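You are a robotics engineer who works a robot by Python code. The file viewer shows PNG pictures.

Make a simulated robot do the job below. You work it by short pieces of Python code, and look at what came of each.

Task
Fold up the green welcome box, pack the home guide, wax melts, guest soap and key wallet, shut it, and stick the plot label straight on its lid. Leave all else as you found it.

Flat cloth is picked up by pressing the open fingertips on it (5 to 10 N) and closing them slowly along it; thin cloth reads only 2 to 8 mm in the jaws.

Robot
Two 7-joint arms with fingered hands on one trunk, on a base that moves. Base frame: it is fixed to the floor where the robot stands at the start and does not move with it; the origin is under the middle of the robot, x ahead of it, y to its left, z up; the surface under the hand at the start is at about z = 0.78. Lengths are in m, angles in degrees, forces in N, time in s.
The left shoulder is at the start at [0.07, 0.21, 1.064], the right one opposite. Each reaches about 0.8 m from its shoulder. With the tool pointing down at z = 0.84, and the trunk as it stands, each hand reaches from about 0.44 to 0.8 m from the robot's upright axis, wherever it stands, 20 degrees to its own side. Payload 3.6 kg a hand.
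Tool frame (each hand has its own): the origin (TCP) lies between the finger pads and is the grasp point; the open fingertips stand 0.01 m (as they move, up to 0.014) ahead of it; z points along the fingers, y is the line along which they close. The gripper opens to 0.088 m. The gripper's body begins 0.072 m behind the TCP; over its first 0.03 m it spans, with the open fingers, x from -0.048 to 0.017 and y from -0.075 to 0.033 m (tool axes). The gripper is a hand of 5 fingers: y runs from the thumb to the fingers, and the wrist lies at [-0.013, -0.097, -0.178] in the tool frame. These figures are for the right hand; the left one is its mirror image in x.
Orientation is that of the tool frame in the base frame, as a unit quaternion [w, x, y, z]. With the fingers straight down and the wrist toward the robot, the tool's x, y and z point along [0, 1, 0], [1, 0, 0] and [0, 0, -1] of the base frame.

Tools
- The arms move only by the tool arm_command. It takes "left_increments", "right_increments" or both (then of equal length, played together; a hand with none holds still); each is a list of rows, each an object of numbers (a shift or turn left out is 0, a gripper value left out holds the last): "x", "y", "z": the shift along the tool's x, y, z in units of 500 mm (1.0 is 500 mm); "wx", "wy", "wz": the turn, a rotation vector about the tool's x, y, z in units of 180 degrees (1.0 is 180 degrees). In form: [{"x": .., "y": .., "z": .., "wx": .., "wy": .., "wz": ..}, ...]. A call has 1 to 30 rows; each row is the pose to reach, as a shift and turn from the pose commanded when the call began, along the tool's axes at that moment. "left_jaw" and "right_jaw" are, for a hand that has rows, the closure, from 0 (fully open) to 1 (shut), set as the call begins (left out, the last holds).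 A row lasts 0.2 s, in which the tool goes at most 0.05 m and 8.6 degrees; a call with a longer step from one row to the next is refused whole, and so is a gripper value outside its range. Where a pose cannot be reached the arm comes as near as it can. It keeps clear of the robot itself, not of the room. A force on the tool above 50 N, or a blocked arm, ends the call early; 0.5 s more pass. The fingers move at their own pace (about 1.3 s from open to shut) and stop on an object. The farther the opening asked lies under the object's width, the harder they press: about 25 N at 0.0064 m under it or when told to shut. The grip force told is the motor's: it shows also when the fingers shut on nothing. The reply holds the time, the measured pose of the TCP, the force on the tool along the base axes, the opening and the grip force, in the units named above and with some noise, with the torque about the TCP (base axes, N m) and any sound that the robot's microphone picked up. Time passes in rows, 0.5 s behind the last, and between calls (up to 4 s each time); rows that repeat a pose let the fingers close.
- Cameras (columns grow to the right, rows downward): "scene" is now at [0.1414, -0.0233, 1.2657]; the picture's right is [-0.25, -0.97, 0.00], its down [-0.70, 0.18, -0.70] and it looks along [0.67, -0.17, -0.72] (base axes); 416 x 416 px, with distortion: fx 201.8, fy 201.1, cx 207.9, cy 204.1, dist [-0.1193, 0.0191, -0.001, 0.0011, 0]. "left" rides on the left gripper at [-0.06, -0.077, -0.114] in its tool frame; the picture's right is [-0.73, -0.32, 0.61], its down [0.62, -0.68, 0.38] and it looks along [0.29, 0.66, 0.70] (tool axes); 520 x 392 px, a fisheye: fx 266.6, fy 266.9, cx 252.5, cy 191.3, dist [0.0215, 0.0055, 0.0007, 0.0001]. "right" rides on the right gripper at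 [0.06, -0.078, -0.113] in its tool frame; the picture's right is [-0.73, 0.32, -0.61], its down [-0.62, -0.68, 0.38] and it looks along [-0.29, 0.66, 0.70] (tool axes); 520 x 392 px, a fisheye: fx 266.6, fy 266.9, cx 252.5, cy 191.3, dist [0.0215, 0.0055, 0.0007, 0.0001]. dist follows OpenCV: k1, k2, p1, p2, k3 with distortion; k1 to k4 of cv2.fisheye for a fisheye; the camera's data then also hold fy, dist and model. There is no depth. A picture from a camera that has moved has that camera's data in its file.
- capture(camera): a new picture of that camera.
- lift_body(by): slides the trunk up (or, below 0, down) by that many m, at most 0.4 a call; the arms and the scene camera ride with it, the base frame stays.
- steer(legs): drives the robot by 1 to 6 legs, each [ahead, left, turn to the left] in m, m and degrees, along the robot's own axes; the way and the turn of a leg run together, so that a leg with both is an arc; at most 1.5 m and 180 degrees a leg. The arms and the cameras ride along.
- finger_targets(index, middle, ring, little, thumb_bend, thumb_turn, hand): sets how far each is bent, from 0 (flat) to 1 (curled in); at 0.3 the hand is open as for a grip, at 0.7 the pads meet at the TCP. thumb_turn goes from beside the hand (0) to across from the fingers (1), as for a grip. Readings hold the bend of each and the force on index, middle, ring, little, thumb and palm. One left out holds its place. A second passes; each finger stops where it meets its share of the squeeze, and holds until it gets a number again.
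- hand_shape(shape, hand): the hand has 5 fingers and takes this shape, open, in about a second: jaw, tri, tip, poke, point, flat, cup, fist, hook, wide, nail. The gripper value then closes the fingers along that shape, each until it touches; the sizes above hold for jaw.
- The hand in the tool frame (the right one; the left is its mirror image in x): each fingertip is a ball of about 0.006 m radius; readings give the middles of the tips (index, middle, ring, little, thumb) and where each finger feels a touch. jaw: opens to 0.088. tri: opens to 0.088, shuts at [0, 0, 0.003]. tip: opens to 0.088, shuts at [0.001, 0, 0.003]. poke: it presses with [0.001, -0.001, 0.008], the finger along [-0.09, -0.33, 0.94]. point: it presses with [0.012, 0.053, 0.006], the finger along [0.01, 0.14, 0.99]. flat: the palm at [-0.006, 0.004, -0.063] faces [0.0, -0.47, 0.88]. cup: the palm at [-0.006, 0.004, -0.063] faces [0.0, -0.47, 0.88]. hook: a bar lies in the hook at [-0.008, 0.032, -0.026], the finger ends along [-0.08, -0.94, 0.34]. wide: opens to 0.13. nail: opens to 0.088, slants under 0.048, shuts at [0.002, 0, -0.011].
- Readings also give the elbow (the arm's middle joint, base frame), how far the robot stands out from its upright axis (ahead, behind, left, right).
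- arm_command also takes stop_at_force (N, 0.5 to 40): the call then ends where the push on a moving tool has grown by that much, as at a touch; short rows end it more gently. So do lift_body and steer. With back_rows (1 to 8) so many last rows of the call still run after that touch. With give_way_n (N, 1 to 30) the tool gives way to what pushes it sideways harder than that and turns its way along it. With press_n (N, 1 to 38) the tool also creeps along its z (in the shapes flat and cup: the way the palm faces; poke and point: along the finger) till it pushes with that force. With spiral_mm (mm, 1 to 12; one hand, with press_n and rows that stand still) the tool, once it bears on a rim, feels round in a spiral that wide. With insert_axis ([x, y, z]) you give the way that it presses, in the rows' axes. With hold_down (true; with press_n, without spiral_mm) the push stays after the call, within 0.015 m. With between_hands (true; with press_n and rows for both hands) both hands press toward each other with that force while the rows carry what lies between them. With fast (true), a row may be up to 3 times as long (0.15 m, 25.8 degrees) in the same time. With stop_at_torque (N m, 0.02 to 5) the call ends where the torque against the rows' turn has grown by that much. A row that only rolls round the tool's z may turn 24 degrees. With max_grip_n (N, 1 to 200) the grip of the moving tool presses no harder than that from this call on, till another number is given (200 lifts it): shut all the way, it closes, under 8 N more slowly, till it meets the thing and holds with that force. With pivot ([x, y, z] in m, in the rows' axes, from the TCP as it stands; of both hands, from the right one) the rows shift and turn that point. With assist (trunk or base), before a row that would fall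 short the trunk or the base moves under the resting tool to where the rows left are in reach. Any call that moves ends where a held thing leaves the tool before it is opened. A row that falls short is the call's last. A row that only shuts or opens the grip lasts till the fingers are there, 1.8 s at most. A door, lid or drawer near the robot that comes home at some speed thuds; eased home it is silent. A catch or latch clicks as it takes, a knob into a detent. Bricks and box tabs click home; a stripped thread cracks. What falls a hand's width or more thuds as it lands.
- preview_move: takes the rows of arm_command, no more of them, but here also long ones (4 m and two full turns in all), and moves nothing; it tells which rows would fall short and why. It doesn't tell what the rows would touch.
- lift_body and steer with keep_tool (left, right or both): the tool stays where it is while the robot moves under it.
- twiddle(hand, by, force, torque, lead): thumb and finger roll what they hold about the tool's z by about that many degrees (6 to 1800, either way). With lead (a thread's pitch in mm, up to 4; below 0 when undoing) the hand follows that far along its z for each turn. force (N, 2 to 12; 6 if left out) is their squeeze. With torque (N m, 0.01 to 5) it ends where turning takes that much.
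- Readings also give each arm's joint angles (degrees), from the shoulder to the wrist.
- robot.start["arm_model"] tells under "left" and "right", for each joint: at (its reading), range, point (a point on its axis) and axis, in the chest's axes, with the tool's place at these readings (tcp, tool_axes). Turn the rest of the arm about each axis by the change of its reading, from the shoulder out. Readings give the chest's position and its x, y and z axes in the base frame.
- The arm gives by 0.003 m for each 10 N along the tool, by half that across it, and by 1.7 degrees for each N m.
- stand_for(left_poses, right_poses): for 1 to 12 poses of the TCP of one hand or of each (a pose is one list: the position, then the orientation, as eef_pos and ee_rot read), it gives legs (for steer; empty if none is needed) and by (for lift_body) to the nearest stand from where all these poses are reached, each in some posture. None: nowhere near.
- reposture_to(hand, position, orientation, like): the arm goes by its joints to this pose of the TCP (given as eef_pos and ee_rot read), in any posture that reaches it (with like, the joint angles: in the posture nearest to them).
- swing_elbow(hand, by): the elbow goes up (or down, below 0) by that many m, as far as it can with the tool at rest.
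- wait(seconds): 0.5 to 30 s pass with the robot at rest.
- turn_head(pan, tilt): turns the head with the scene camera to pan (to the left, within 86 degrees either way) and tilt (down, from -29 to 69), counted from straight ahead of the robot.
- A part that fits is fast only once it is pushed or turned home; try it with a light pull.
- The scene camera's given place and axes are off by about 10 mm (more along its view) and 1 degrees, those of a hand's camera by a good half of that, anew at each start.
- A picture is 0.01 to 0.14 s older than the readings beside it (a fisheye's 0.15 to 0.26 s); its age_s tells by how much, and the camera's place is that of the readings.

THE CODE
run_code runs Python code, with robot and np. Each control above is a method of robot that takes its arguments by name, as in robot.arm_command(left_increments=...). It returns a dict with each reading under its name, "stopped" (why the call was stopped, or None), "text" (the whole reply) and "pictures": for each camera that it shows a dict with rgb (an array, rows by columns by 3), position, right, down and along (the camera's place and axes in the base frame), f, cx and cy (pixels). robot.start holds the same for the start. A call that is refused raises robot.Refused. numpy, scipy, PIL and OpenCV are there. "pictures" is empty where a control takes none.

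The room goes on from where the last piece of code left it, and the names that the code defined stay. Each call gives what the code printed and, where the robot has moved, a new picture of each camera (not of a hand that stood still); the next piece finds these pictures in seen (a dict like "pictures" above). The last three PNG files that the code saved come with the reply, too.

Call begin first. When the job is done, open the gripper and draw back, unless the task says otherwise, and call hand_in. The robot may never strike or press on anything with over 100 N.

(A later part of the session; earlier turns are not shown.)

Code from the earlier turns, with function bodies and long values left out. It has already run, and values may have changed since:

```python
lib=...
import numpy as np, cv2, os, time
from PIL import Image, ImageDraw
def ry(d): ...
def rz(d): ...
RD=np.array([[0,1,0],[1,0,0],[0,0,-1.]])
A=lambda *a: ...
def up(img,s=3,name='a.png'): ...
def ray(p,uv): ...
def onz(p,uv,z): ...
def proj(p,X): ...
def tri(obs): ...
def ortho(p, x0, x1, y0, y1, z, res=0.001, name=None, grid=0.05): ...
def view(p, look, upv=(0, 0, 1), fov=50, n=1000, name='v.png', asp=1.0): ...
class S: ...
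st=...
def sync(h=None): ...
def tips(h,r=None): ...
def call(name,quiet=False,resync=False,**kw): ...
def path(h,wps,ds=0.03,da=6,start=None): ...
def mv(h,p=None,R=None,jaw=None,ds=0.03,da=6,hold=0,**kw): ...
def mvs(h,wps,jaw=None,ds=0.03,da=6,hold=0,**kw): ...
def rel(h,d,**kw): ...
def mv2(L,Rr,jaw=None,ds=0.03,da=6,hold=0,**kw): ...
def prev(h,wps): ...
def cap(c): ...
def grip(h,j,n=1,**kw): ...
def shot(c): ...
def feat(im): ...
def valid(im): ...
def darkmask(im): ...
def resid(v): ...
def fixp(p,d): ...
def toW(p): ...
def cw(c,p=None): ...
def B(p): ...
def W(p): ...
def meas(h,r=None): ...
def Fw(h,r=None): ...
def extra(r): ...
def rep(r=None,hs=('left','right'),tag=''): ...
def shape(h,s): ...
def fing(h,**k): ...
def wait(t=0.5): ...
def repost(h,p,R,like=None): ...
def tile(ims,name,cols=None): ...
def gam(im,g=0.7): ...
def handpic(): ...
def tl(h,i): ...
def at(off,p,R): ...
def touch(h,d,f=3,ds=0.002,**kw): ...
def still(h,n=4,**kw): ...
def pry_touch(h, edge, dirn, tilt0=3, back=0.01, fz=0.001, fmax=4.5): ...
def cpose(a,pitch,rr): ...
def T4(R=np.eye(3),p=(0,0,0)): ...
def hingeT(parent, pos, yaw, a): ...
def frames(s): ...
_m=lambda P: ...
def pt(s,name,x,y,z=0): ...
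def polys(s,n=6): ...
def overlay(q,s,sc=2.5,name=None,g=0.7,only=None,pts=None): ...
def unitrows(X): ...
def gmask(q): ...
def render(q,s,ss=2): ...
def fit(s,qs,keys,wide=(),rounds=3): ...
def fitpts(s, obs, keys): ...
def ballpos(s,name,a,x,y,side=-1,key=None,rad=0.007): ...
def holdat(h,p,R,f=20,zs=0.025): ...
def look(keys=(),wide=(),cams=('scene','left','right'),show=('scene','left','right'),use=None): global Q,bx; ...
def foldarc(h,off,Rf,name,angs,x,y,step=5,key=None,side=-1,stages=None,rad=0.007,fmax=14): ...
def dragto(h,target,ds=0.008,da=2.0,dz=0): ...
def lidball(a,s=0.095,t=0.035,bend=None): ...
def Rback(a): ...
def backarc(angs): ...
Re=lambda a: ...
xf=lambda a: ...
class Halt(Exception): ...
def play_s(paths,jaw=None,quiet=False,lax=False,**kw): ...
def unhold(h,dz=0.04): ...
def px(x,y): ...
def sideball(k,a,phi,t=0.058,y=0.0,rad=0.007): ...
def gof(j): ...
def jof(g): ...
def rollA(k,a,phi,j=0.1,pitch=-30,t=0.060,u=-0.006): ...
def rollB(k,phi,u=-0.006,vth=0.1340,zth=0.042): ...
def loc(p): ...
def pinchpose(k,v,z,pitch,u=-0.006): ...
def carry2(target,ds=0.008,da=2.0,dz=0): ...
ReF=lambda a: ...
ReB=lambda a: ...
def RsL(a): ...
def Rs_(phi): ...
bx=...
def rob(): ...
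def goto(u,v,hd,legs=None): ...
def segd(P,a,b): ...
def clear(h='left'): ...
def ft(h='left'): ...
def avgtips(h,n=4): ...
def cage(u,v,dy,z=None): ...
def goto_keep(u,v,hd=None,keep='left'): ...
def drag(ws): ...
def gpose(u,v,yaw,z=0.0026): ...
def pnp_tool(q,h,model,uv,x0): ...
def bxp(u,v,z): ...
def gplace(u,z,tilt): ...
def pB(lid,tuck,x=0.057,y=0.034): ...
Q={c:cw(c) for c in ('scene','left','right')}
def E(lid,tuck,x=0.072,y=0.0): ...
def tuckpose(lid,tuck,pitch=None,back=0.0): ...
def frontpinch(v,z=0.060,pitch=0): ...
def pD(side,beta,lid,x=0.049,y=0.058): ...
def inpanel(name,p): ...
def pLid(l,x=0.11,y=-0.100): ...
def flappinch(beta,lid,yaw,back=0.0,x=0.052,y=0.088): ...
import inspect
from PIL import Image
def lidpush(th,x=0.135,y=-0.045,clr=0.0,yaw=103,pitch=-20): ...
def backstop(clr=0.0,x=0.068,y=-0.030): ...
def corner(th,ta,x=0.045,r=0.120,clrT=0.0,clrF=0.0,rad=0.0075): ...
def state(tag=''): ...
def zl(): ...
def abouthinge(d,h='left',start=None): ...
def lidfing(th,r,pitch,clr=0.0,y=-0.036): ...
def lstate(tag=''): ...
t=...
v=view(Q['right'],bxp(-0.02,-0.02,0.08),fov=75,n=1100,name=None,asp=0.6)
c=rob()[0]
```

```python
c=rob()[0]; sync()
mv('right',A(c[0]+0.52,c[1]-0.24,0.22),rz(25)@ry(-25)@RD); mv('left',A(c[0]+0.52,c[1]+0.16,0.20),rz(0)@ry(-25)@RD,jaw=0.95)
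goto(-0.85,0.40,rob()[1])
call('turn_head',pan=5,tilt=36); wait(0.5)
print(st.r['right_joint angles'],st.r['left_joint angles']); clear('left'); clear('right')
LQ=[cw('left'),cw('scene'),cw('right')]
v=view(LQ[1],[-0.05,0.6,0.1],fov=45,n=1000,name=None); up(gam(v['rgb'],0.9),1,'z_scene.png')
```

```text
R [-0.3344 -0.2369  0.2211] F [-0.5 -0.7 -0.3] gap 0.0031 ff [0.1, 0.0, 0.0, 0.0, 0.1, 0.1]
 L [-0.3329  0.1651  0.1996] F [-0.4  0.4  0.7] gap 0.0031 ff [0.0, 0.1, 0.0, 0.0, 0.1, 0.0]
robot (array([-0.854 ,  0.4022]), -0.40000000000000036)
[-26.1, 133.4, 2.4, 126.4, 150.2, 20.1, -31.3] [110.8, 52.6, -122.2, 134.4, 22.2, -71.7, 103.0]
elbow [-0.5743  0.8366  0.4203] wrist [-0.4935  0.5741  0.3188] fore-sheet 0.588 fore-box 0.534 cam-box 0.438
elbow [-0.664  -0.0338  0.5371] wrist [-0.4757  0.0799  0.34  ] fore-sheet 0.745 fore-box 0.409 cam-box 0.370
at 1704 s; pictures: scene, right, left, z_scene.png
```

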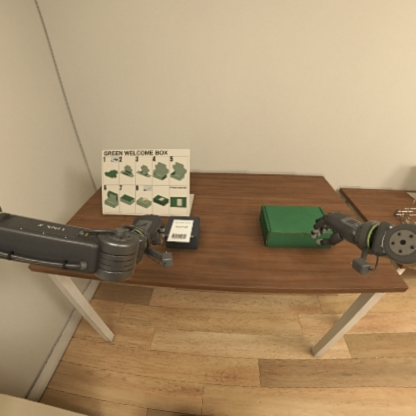

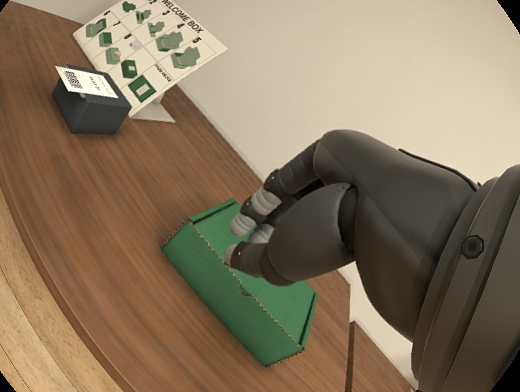

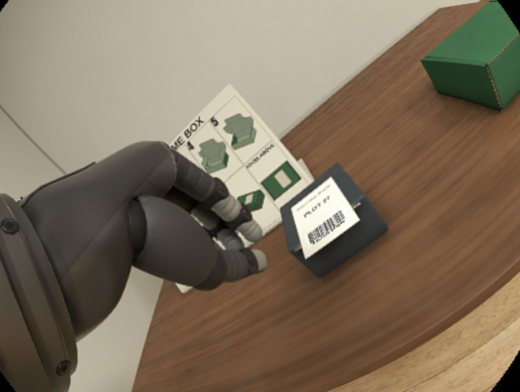

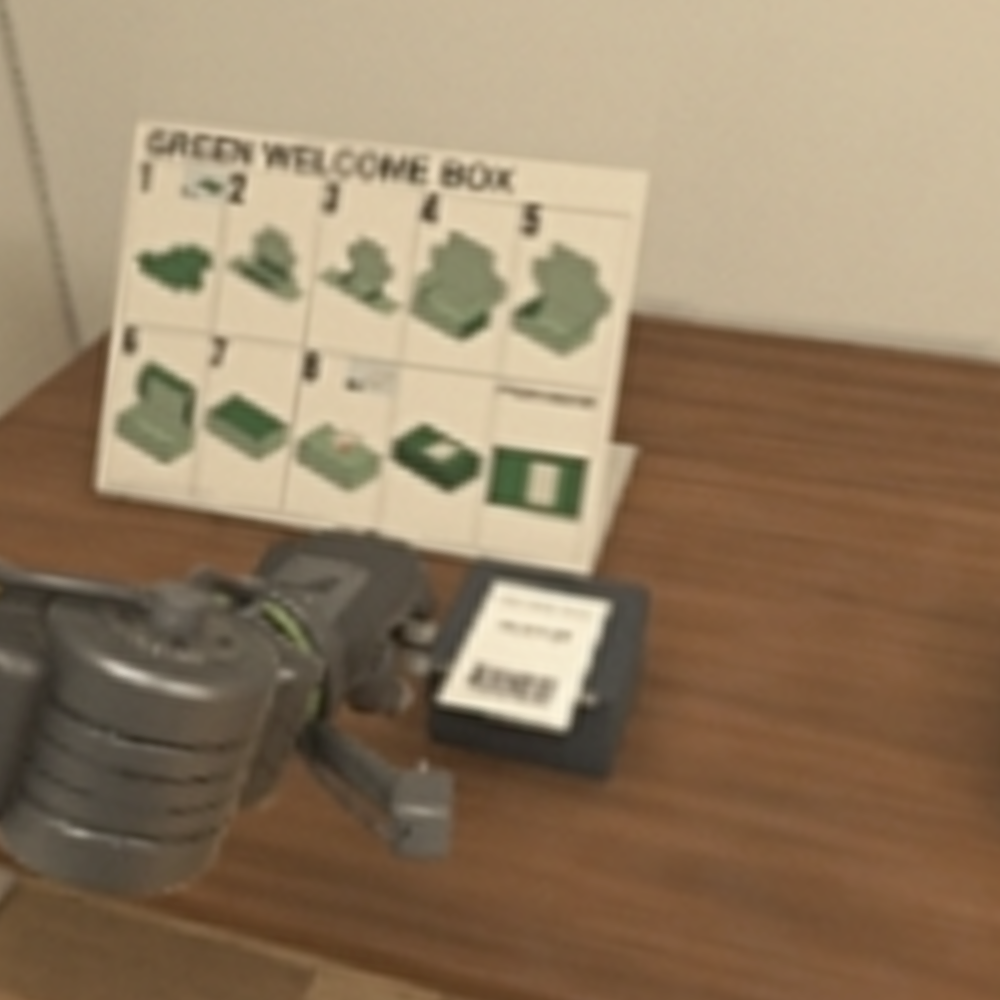

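```python
mv('left',A(-0.20,0.60,0.15),rz(0)@ry(-10)@RD,hold=1); clear('left'); wait(0.5); qa=cw('left'); up(qa['rgb'],2.2,'la.png')
mv('left',A(-0.13,0.66,0.14),rz(8)@ry(-28)@RD,hold=1); clear('left'); wait(0.5); qs_=cw('left')
v=view(qs_,[0.035,0.62,0.06],fov=50,n=1100,name=None,asp=0.7); up(v['rgb'],1,'z_sheet.png')
mv('left',A(-0.24,0.66,0.13),rz(0)@ry(-35)@RD,hold=1)
mv('left',A(-0.25,0.63,0.085),rz(0)@ry(-50)@RD,hold=1); clear('left'); wait(0.5); qb=cw('left'); up(gam(qb['rgb'],0.85),2.2,'lb.png')
```

```text
L [-0.199   0.5997  0.1493] F [-0.3  0.4 -0.1] gap 0.0031 ff [0.1, 0.0, 0.1, 0.0, 0.0, 0.0]
elbow [-0.5339  0.7919  0.4164] wrist [-0.3256  0.6121  0.3076] fore-sheet 0.432 fore-box 0.474 cam-box 0.377
 L [-0.1281  0.6591  0.1391] F [ 0.1 -0.1  0.5] gap 0.0031 ff [0.1, 0.1, 0.0, 0.1, 0.1, 0.0]
elbow [-0.53    0.7895  0.3697] wrist [-0.2974  0.648   0.2509] fore-sheet 0.382 fore-box 0.472 cam-box 0.382
 L [-0.2393  0.6606  0.129 ] F [-0.  -0.4 -0.7] gap 0.0031 ff [0.1, 0.0, 0.0, 0.0, 0.0, 0.1]
 L [-0.25    0.6295  0.0851] F [ 0.6  0.1 -0.1] gap 0.0031 ff [0.0, 0.0, 0.1, 0.0, 0.1, 0.1]
elbow [-0.5847  0.8381  0.2961] wrist [-0.4487  0.6419  0.1252] fore-sheet 0.471 fore-box 0.504 cam-box 0.408
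at 1712 s; pictures: scene, left, la.png, z_sheet.png, lb.png
```

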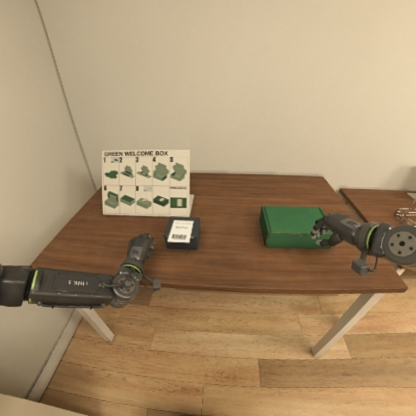

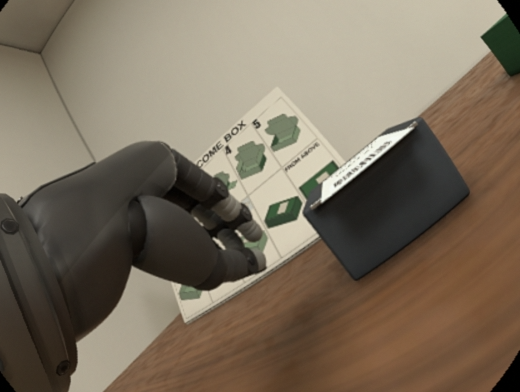

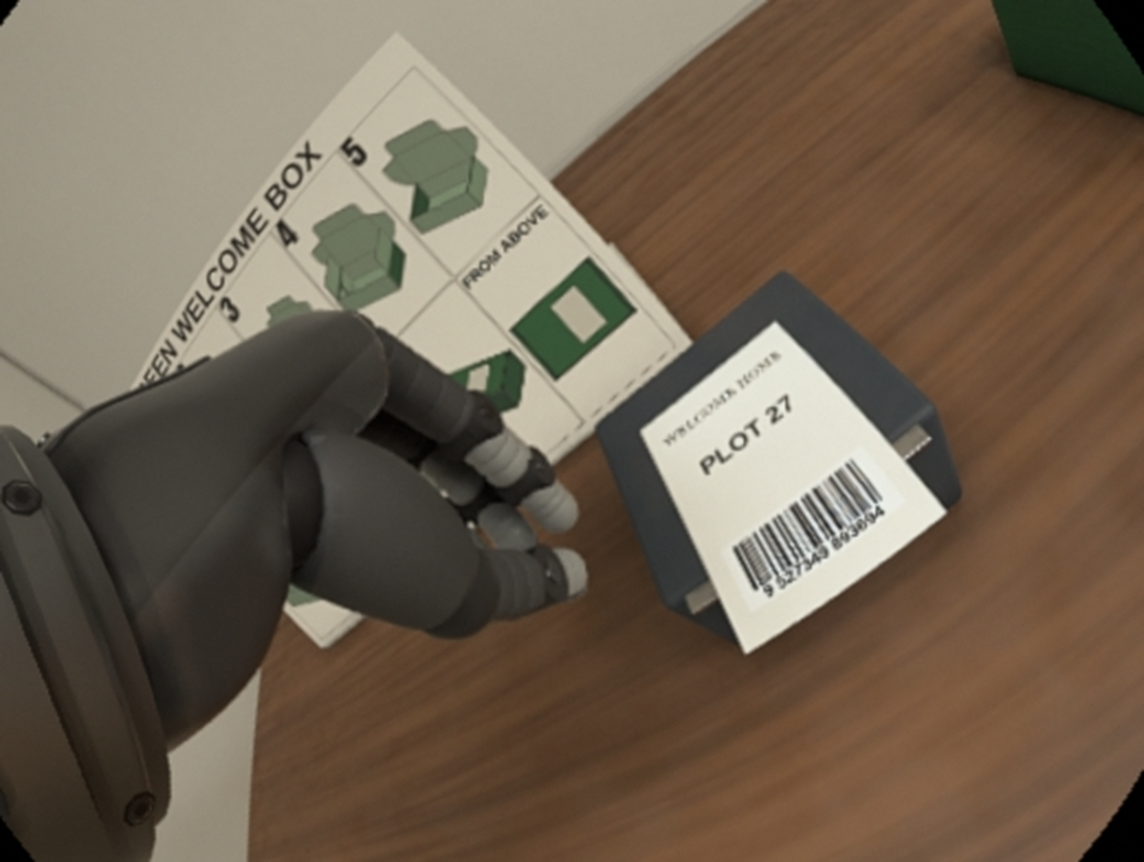

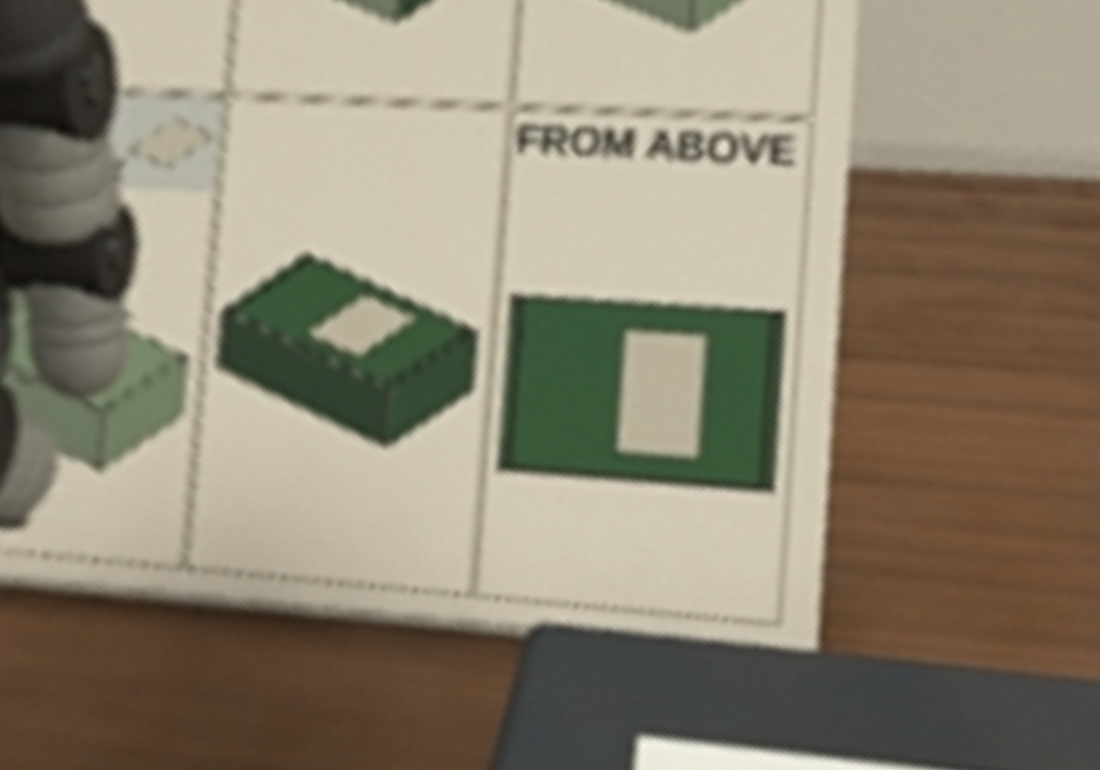

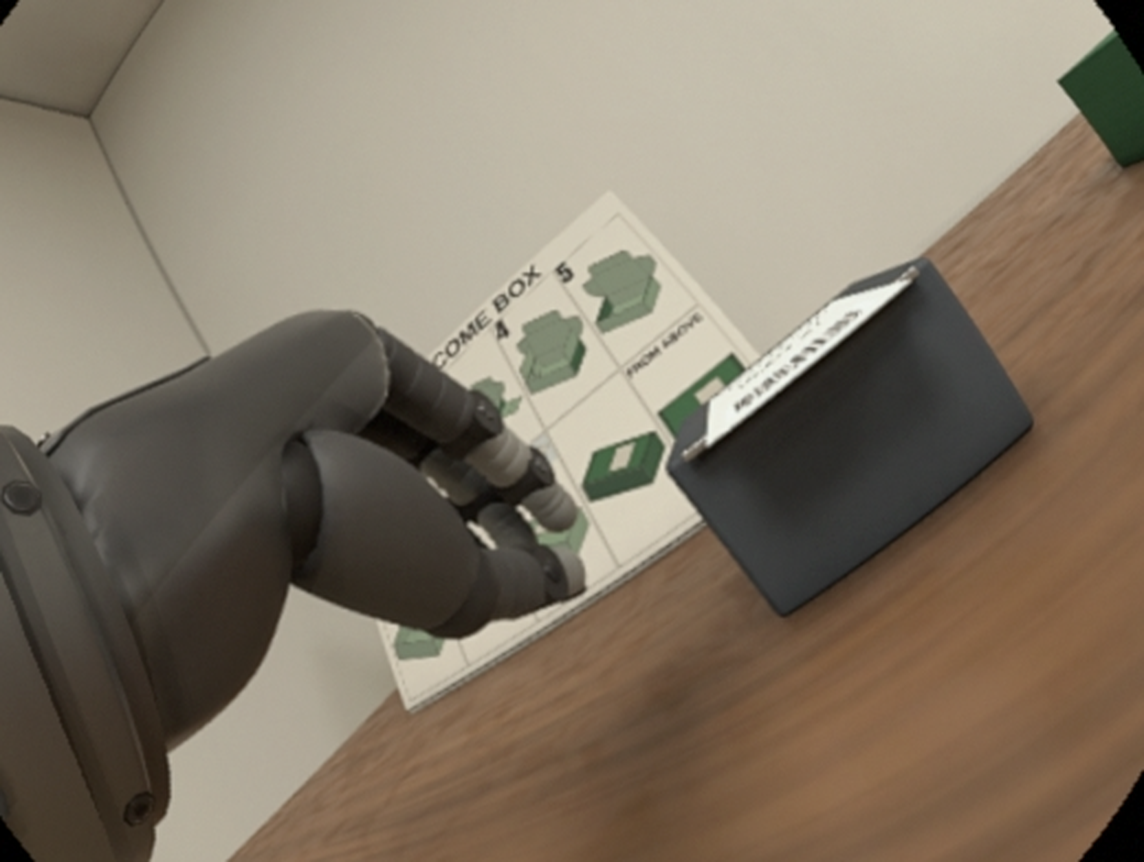

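```python
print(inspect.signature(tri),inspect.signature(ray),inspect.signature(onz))
Hh=cv2.getPerspectiveTransform(np.float32([(513,294),(785,311),(773,491),(499,469)]),np.float32([(0,0),(1,0),(1,1),(0,1)]))
lab=cv2.perspectiveTransform(np.float32([[(625,330),(706,335),(699,459),(616,452)]]),Hh)[0]; print(lab,lab.mean(0))
def labcorners(q,thr=None,show=None,seed=None):
    im=q['rgb'].astype(np.float32); g=im.mean(2)
    return g
def tri2(obs):
    A_=np.zeros((3,3)); b_=np.zeros(3); Ls_=[]
    for q,uv in obs:
        d=np.array(ray(q,*uv)).reshape(3); d/=np.linalg.norm(d); M=np.eye(3)-np.outer(d,d); A_+=M; b_+=M@q['position']; Ls_.append((M,q['position']))
    X=np.linalg.solve(A_,b_); return X,[round(float(np.linalg.norm(M@(X-o)))*1000,1) for M,o in Ls_]
f22=lambda x,y:(x/2.2-0.5,y/2.2-0.5)
try: print(ray(qa,100,100))
except Exception as e: print('ray err',e); print(lib[:2500])
```

```text
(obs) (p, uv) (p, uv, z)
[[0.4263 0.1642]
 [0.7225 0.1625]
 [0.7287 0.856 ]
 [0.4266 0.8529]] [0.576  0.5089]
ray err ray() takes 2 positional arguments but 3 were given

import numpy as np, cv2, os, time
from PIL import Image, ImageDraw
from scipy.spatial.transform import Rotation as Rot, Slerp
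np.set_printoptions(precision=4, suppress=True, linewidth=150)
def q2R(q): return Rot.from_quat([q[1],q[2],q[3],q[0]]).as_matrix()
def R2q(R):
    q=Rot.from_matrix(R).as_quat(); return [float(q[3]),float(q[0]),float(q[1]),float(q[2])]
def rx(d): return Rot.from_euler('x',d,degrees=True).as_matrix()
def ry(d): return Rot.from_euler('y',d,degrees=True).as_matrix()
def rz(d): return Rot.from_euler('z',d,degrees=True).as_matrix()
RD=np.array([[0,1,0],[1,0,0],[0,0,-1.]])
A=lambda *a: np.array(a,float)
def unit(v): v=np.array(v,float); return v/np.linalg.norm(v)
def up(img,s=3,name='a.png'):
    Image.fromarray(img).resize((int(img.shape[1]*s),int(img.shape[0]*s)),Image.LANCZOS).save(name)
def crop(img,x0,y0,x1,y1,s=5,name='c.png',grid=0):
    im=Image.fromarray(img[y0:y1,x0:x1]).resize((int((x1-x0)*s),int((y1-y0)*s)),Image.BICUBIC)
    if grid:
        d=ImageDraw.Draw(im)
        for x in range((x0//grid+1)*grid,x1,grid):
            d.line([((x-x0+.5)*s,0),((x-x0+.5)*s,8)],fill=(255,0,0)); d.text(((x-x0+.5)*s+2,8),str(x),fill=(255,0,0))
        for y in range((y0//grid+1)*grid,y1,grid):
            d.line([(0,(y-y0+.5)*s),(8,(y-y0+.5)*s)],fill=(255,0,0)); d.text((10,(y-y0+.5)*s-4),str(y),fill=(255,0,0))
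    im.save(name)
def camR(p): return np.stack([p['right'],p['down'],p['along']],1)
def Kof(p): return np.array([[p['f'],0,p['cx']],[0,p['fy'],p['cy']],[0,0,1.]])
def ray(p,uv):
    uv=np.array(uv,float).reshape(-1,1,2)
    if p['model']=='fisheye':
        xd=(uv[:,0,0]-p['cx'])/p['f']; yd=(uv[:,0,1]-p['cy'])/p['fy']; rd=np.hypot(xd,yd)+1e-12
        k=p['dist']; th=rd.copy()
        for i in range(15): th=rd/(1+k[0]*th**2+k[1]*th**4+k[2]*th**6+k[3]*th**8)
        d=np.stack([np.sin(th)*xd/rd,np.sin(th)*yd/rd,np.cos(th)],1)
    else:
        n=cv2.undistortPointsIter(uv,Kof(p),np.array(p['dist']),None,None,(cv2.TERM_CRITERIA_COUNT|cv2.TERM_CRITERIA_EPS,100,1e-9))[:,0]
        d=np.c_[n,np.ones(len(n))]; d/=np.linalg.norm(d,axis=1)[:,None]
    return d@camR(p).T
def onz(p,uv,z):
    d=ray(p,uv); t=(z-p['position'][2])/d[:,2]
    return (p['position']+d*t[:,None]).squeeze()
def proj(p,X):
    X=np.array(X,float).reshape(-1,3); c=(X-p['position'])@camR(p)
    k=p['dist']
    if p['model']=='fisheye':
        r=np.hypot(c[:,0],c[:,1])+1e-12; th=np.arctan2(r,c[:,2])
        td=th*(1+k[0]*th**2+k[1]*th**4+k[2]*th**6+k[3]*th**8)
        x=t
at 1712 s; pictures: none, as the robot has not moved
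```

```python
def tri2(obs):
    A_=np.zeros((3,3)); b_=np.zeros(3); Ls_=[]
    for q,uv in obs:
        d=ray(q,uv)[0]; M=np.eye(3)-np.outer(d,d); A_+=M; b_+=M@q['position']; Ls_.append((M,q['position']))
    X=np.linalg.solve(A_,b_); return X,[round(float(np.linalg.norm(M@(X-o)))*1000,1) for M,o in Ls_]
LC={}
for n,a,b,c,d in [('NL',(747,654),(705,447),(305,259),(55,66)),('NR',(946,513),(913,278),(360,220),(67,90)),('FR',(775,322),(835,297),(331,176),(117,97)),('FL',(641,433),(709,403),(290,209),(100,72))]:
    X,e=tri2([(qa,f22(*a)),(qb,f22(*b))]); X2,e2=tri2([(qa,f22(*a)),(qb,f22(*b)),(LQ[0],c),(LQ[2],d)]); LC[n]=X; print(n,X,e,X2,e2)
for n,a,b in [('barL',(688,608),(686,459)),('barR',(930,438),(920,270)),('topNL',(672,608),(668,465)),('topNR',(936,408),(927,258))]:
    print(n,*tri2([(qa,f22(*a)),(qb,f22(*b))]))
print('base',onz(qb,f22(783,616),0),onz(qb,f22(1032,425),0))
print({k:np.linalg.norm(LC[k[:2]]-LC[k[2:]]).round(4) for k in ('NLNR','FLFR','NLFL','NRFR')})
v=view(LQ[2],[-0.15,0.55,0.07],fov=25,n=900,name=None,asp=0.7); up(v['rgb'],1,'z_r.png')
ortho(qa,-0.24,-0.06,0.47,0.64,LC['NL'][2],res=0.0002,name='o_lab.png',grid=0.02);
```

```text
NL [-0.2211  0.5853  0.0748] [0.2, 0.2] [-0.2219  0.5852  0.0755] [0.6, 0.6, 0.6, 1.0]
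NR [-0.2213  0.5082  0.0747] [0.9, 0.9] [-0.2237  0.509   0.0762] [1.9, 1.5, 1.1, 1.9]
FR [-0.1071  0.5078  0.076 ] [1.3, 1.3] [-0.1117  0.5085  0.0778] [2.3, 2.0, 1.1, 1.7]
FL [-0.106   0.5858  0.0747] [0.2, 0.2] [-0.1157  0.5853  0.0796] [3.3, 4.2, 1.0, 4.3]
barL [-0.1921  0.5979  0.0719] [1.3, 1.3]
barR [-0.1951  0.4957  0.0715] [0.8, 0.8]
topNL [-0.1893  0.6039  0.0735] [0.5, 0.5]
topNR [-0.1877  0.4877  0.072 ] [0.2, 0.2]
base [-0.1851  0.605   0.    ] [-0.1861  0.4884  0.    ]
{'NLNR': np.float64(0.077), 'FLFR': np.float64(0.078), 'NLFL': np.float64(0.1151), 'NRFR': np.float64(0.1142)}
at 1712 s; pictures: z_r.png, o_lab.png
```

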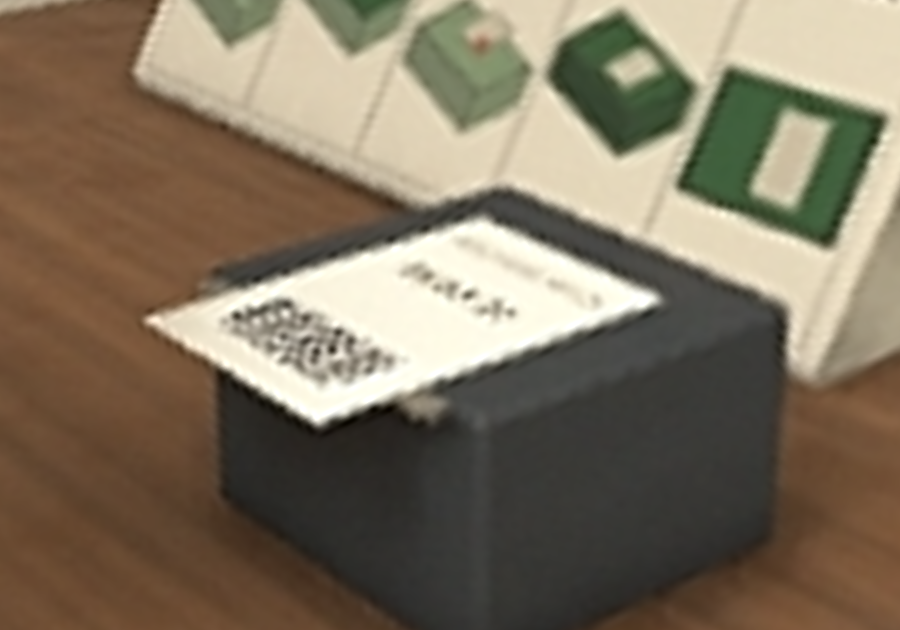

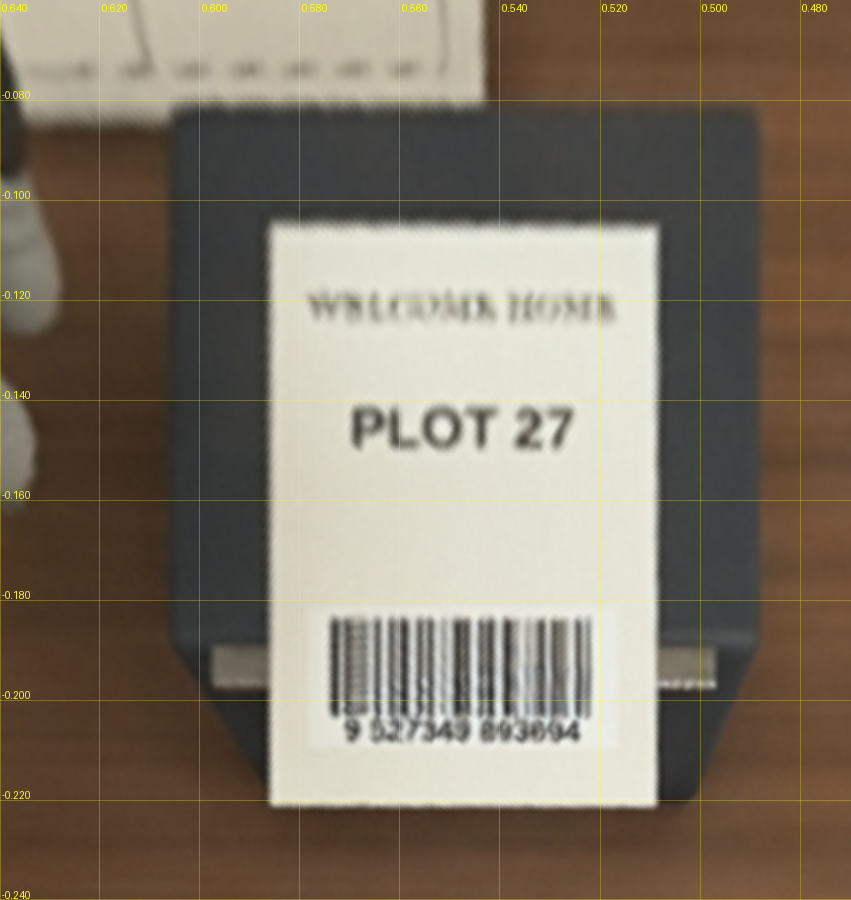

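```python
mv('left',A(-0.33,0.60,0.16),rz(0)@ry(-50)@RD)
def Rup(phi=0,yaw=0): return rz(yaw)@ry(-90+phi)@RD@rz(180)
print(Rup(0).round(2),Rup(24).round(2))
Rm0=rz(0)@ry(-50)@RD
for sg in (1,-1):
    wp=[(A(-0.33,0.57,0.18),ry(-70)@RD)]+[(A(-0.33,0.56,0.18),ry(-80)@RD@rz(sg*a)) for a in (45,90,135)]+[(A(-0.33,0.55,0.16),Rup(5)),(A(-0.27,0.547,0.075),Rup(0)),(A(-0.207,0.547,0.075),Rup(0)),(A(-0.23,0.547,0.14),Rup(10)),(A(-0.23,0.547,0.12),Rup(25))]
    print(sg,prev('left',wp))
print(st.r['left_joint angles'],st.r.get("left joints allow a turn about the tool's z of"))
```

```text
L [-0.329   0.6002  0.1598] F [-1.1 -0.1  0. ] gap 0.0031 ff [0.1, 0.0, 0.1, 0.1, 0.0, 0.0]
[[ 0. -0.  1.]
 [-1. -0.  0.]
 [ 0. -1. -0.]] [[ 0.   -0.41  0.91]
 [-1.   -0.    0.  ]
 [ 0.   -0.91 -0.41]]
1 every row is in reach
-1 left hand would fall short: row 4, 5 (row 4: the arm would meet the robot's body; short by 0.0 m and 25.0 degrees; another posture of the arm reaches the last pose; with assist the robot looks for a place from which the rows are in reach)
[72.6, 63.2, -107.8, 132.4, -30.9, -75.9, 108.1] [80.0, -10.0]
at 1713 s; pictures: scene, left
```

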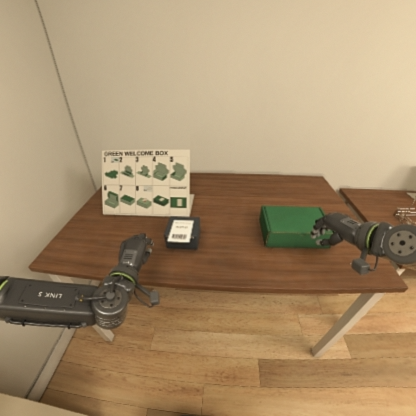

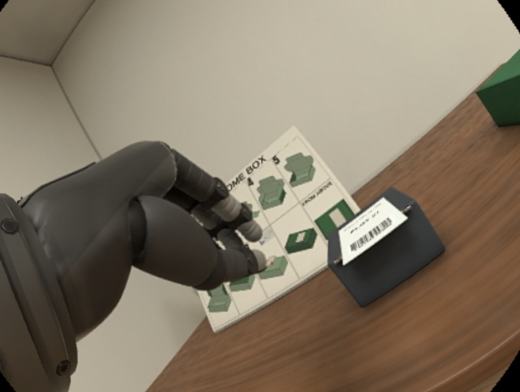

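```python
goto(-0.90,0.38,rob()[1])
shape('left','tri'); grip('left',0.68,3,quiet=True)
wp=[(A(-0.35,0.57,0.17),ry(-70)@RD)]+[(A(-0.33,0.56,0.17),ry(-80)@RD@rz(a)) for a in (45,90,135)]+[(A(-0.32,0.55,0.15),Rup(5))]
print(prev('left',wp+[(A(-0.27,0.547,0.075),Rup(0)),(A(-0.207,0.547,0.075),Rup(0))]))
for w_ in wp:
    mv('left',*w_,quiet=True); print(st.r['left_joint angles'],W(st.r['left_elbow']))
mv('left',A(-0.27,0.545,0.078),Rup(0),hold=2); clear('left'); print(st.r['left_joint angles']); print(ft('left'))
wait(0.5); qc=cw('left'); up(gam(qc['rgb'],0.85),2.2,'lc.png')
v=view(cw('right'),[-0.25,0.55,0.08],fov=35,n=900,name=None,asp=0.7); up(gam(v['rgb'],0.85),1,'z_r.png')
```

```text
robot (array([-0.8937,  0.3806]), -0.40000000000000036)
left hand would fall short: row 5, 6, 7 (row 5: the arm would meet the robot's body; short by 0.003 m and 37.0 degrees; another posture of the arm reaches the last pose; with assist the robot looks for a place from which the rows are in reach)
[53.2, 57.5, -93.0, 120.5, -58.7, -77.4, 113.6] [-0.6708  0.832   0.2473]
[55.9, 62.6, -92.3, 113.3, -78.0, -49.9, 94.5] [-0.6821  0.8419  0.2654]
[73.6, 68.6, -100.4, 118.8, -50.2, -20.3, 41.6] [-0.6896  0.861   0.3209]
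[119.2, 53.2, -143.0, 122.6, 9.5, -25.9, -25.6] [-0.6353  0.8207  0.4384]
[109.5, 40.3, -132.3, 120.8, 31.0, -59.3, -72.2] [-0.582   0.7695  0.424 ]
 L [-0.2704  0.545   0.0788] F [ 0.1 -0.1 -0.2] gap 0.0278 ff [0.1, 0.1, 0.0, 0.1, 0.0, 0.0]
elbow [-0.5594  0.7505  0.3443] wrist [-0.448   0.5307  0.1763] fore-sheet 0.486 fore-box 0.426 cam-box 0.442
[90.0, 36.2, -125.1, 103.0, 15.9, -56.0, -70.3]
[[-0.0076  0.0197  0.0019]
 [ 0.0077  0.021   0.0028]
 [ 0.0213 -0.0062 -0.0466]
 [ 0.0308 -0.0069 -0.052 ]
 [ 0.0005 -0.0212  0.0019]]
at 1729 s; pictures: scene, right, left, lc.png, z_r.png
```

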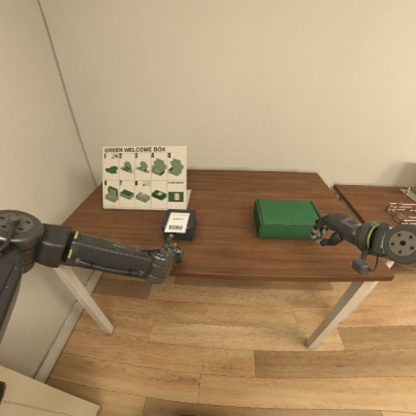

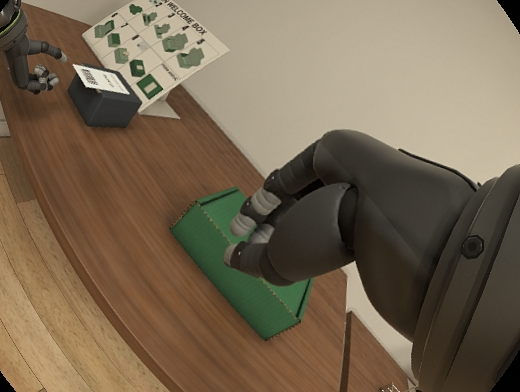

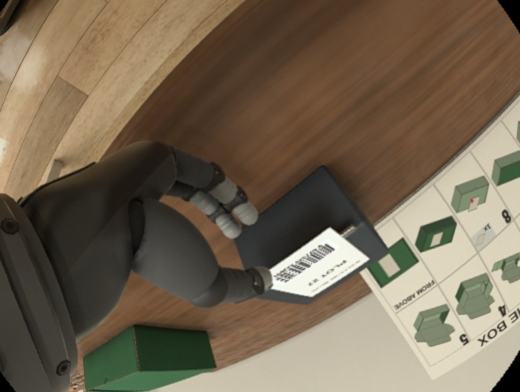

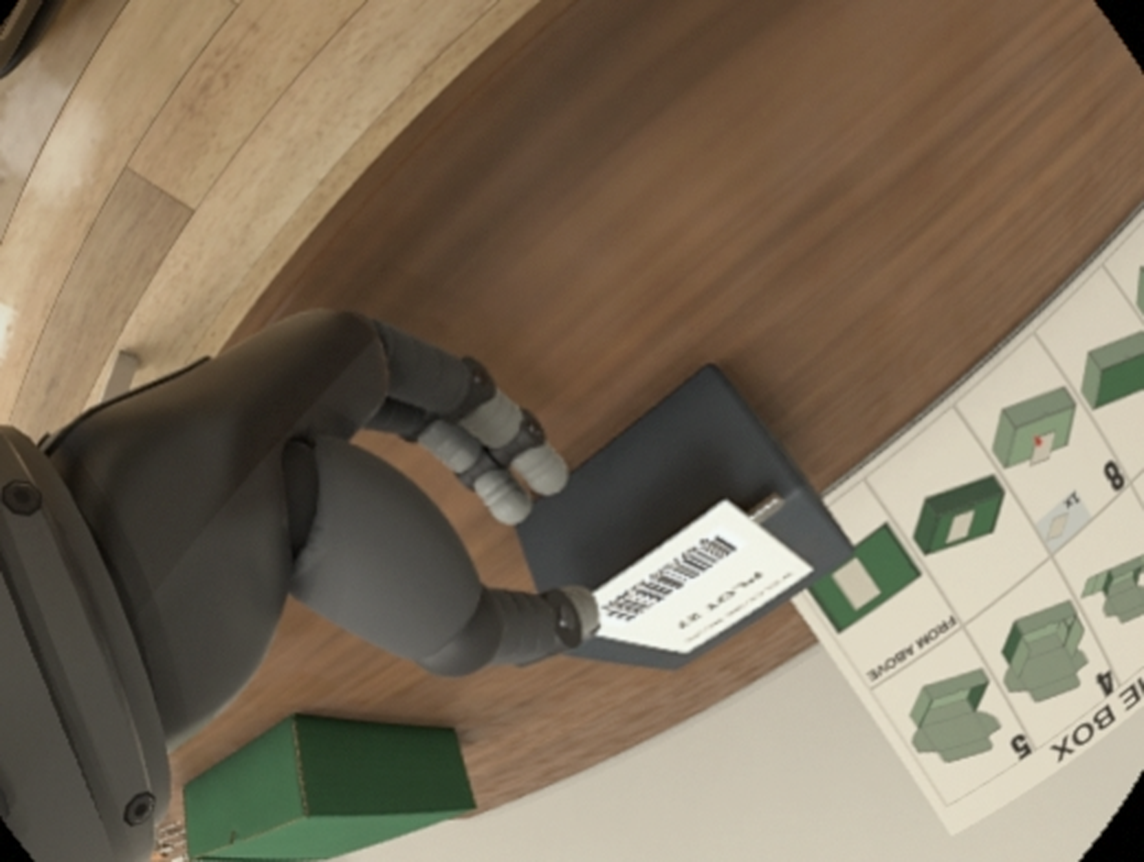

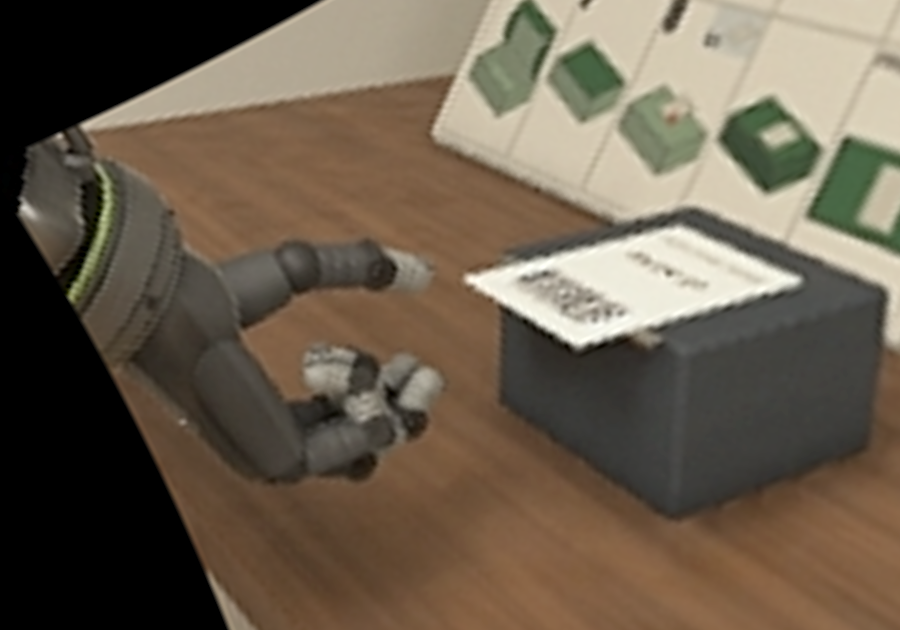

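```python
LAB=np.array([[-0.2212,0.5857,0.0748],[-0.2212,0.5083,0.0748],[-0.1052,0.5083,0.0748],[-0.1052,0.5857,0.0748]])
def mark(q,P,name,sc=2.2,g=0.9,closed=True):
    im=Image.fromarray(gam(q['rgb'],g)).resize((int(q['rgb'].shape[1]*sc),int(q['rgb'].shape[0]*sc)),Image.BICUBIC); d=ImageDraw.Draw(im,'RGBA')
    for u_,v_ in (proj(q,P)+0.5)*sc: d.ellipse([u_-3,v_-3,u_+3,v_+3],outline=(255,0,0,255))
    if name: im.save(name)
    return np.array(im)
print((proj(qc,LAB)+0.5)*2.2)
print(tri2([(qa,f22(747,654)),(qc,f22(725,500))]),tri2([(qa,f22(641,433)),(qc,f22(812,569))]),tri2([(qa,f22(775,322)),(qc,f22(683,654))]))
mv('left',A(-0.235,0.547,0.0752),Rup(0),ds=0.01,hold=1,quiet=True)
mv('left',A(-0.209,0.547,0.0748),Rup(0),ds=0.006,hold=3); print(tips('left'))
wait(0.5); qd=cw('left'); mark(qd,LAB,'ld.png')
v=view(cw('right'),[-0.2,0.55,0.08],fov=25,n=900,name=None,asp=0.7); up(gam(v['rgb'],0.85),1,'z_r.png')
```

```text
[[731.5816 499.9485]
 [550.9242 624.8752]
 [689.945  651.9205]
 [817.5869 568.2285]]
(array([-0.2212,  0.5848,  0.074 ]), [1.0, 1.0]) (array([-0.1072,  0.5846,  0.0749]), [1.4, 1.4]) (array([-0.1077,  0.5074,  0.0755]), [2.0, 2.0])
 L [-0.2107  0.5473  0.0756] F [0.7 0.2 0.6] gap 0.0278 ff [0.1, 0.0, 0.0, 0.1, 0.0, 0.0]
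[[-0.2088  0.5549  0.0559]
 [-0.2078  0.5396  0.0546]
 [-0.2572  0.5257  0.0816]
 [-0.2626  0.5162  0.0822]
 [-0.2089  0.5468  0.0968]]
at 1733 s; pictures: scene, left, ld.png, z_r.png
```

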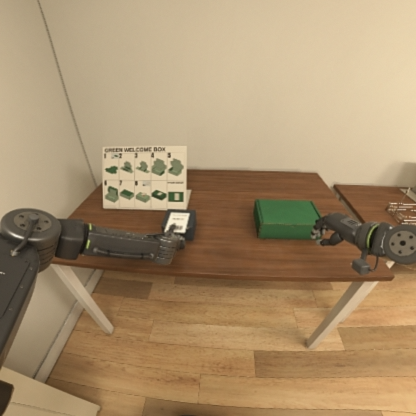

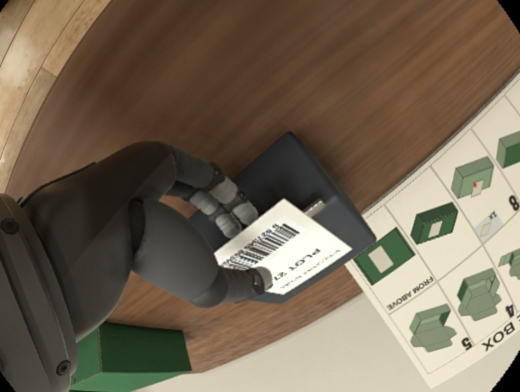

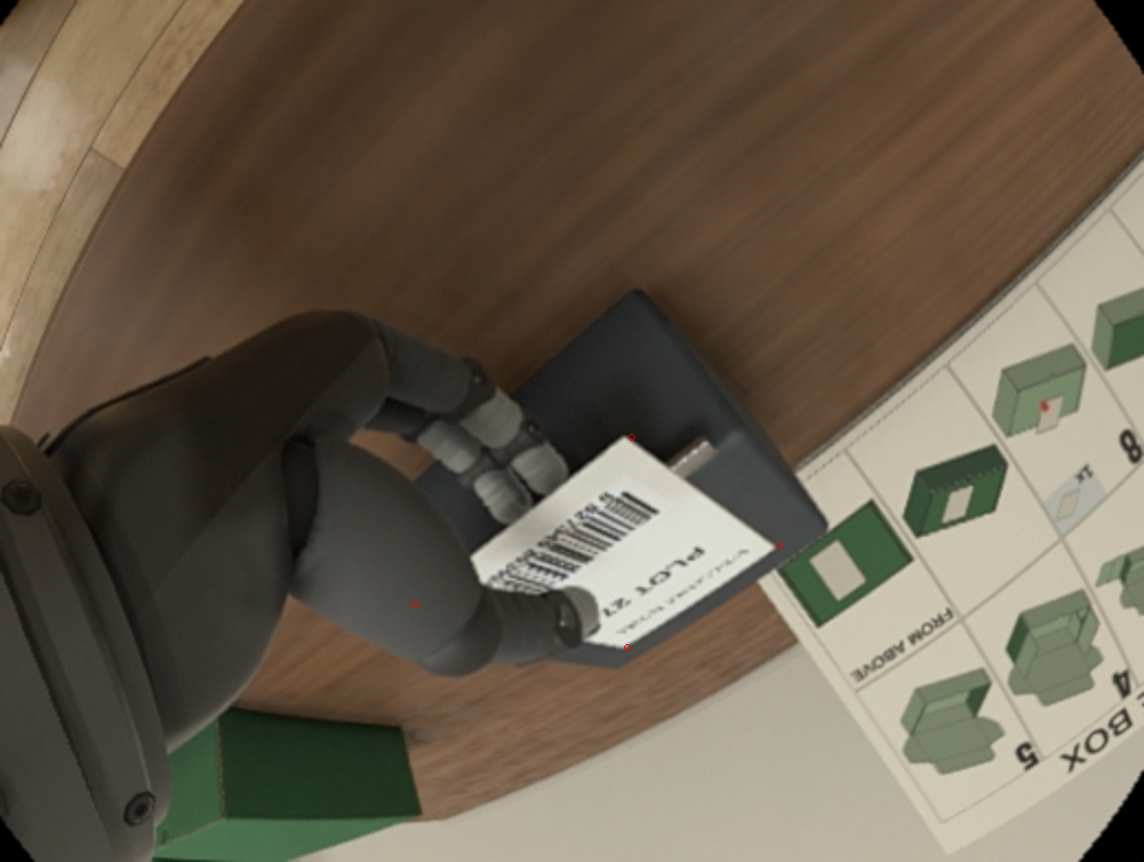

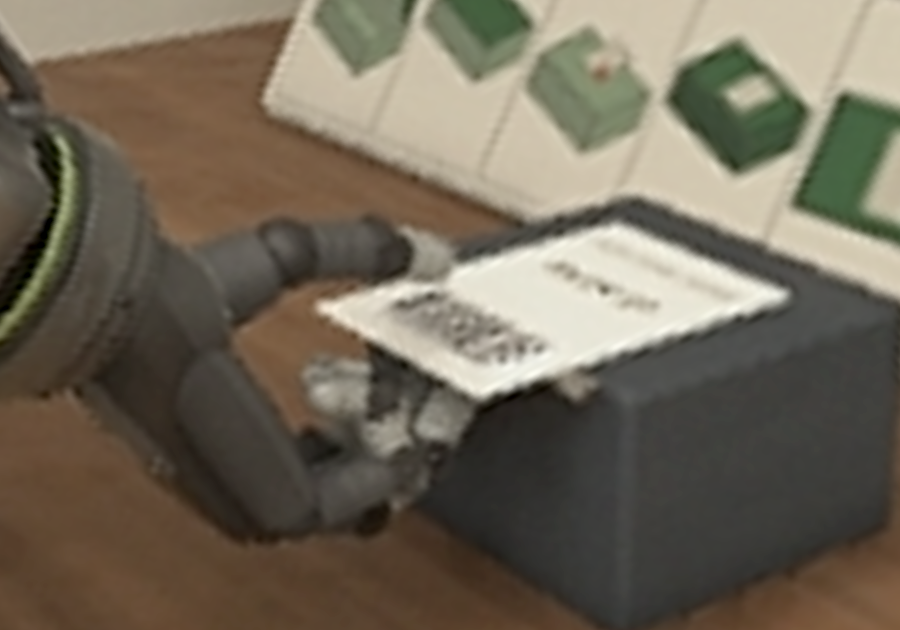

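```python
mv('left',A(-0.207,0.547,0.0745),Rup(0),ds=0.003,hold=2,quiet=True)
grip('left',0.86,8); print(tips('left')[[0,1,4]])
grip('left',1.0,10); print(tips('left')[[0,1,4]],st.r.get('left_touch'),st.r['left_wrist_torque'])
wait(0.5); qd=cw('left'); mark(qd,LAB,'ld.png')
v=view(cw('right'),[-0.2,0.55,0.08],fov=25,n=900,name=None,asp=0.7); up(gam(v['rgb'],0.85),1,'z_r.png')
```

```text
L [-0.2091  0.547   0.0761] F [-0.5  0.1  0.1] gap 0.0114 ff [0.0, 0.1, 0.0, 0.0, 0.0, 0.0]
[[-0.2045  0.5544  0.0641]
 [-0.2049  0.54    0.0646]
 [-0.2056  0.5474  0.089 ]]
 L [-0.2091  0.547   0.0761] F [-1.  -0.8 -0.9] gap 0.0001 ff [11.2, 11.6, 0.1, 0.0, 22.9, 0.0]
[[-0.2059  0.5537  0.0725]
 [-0.2061  0.5402  0.0716]
 [-0.2083  0.5475  0.0792]] [[-0.0071, 0.0013, 0.0021], [0.0067, 0.0012, 0.0021], None, None, [0.0001, 0.0009, 0.0016]] [0.0, -0.01, -0.02]
at 1739 s; pictures: scene, left, ld.png, z_r.png
```

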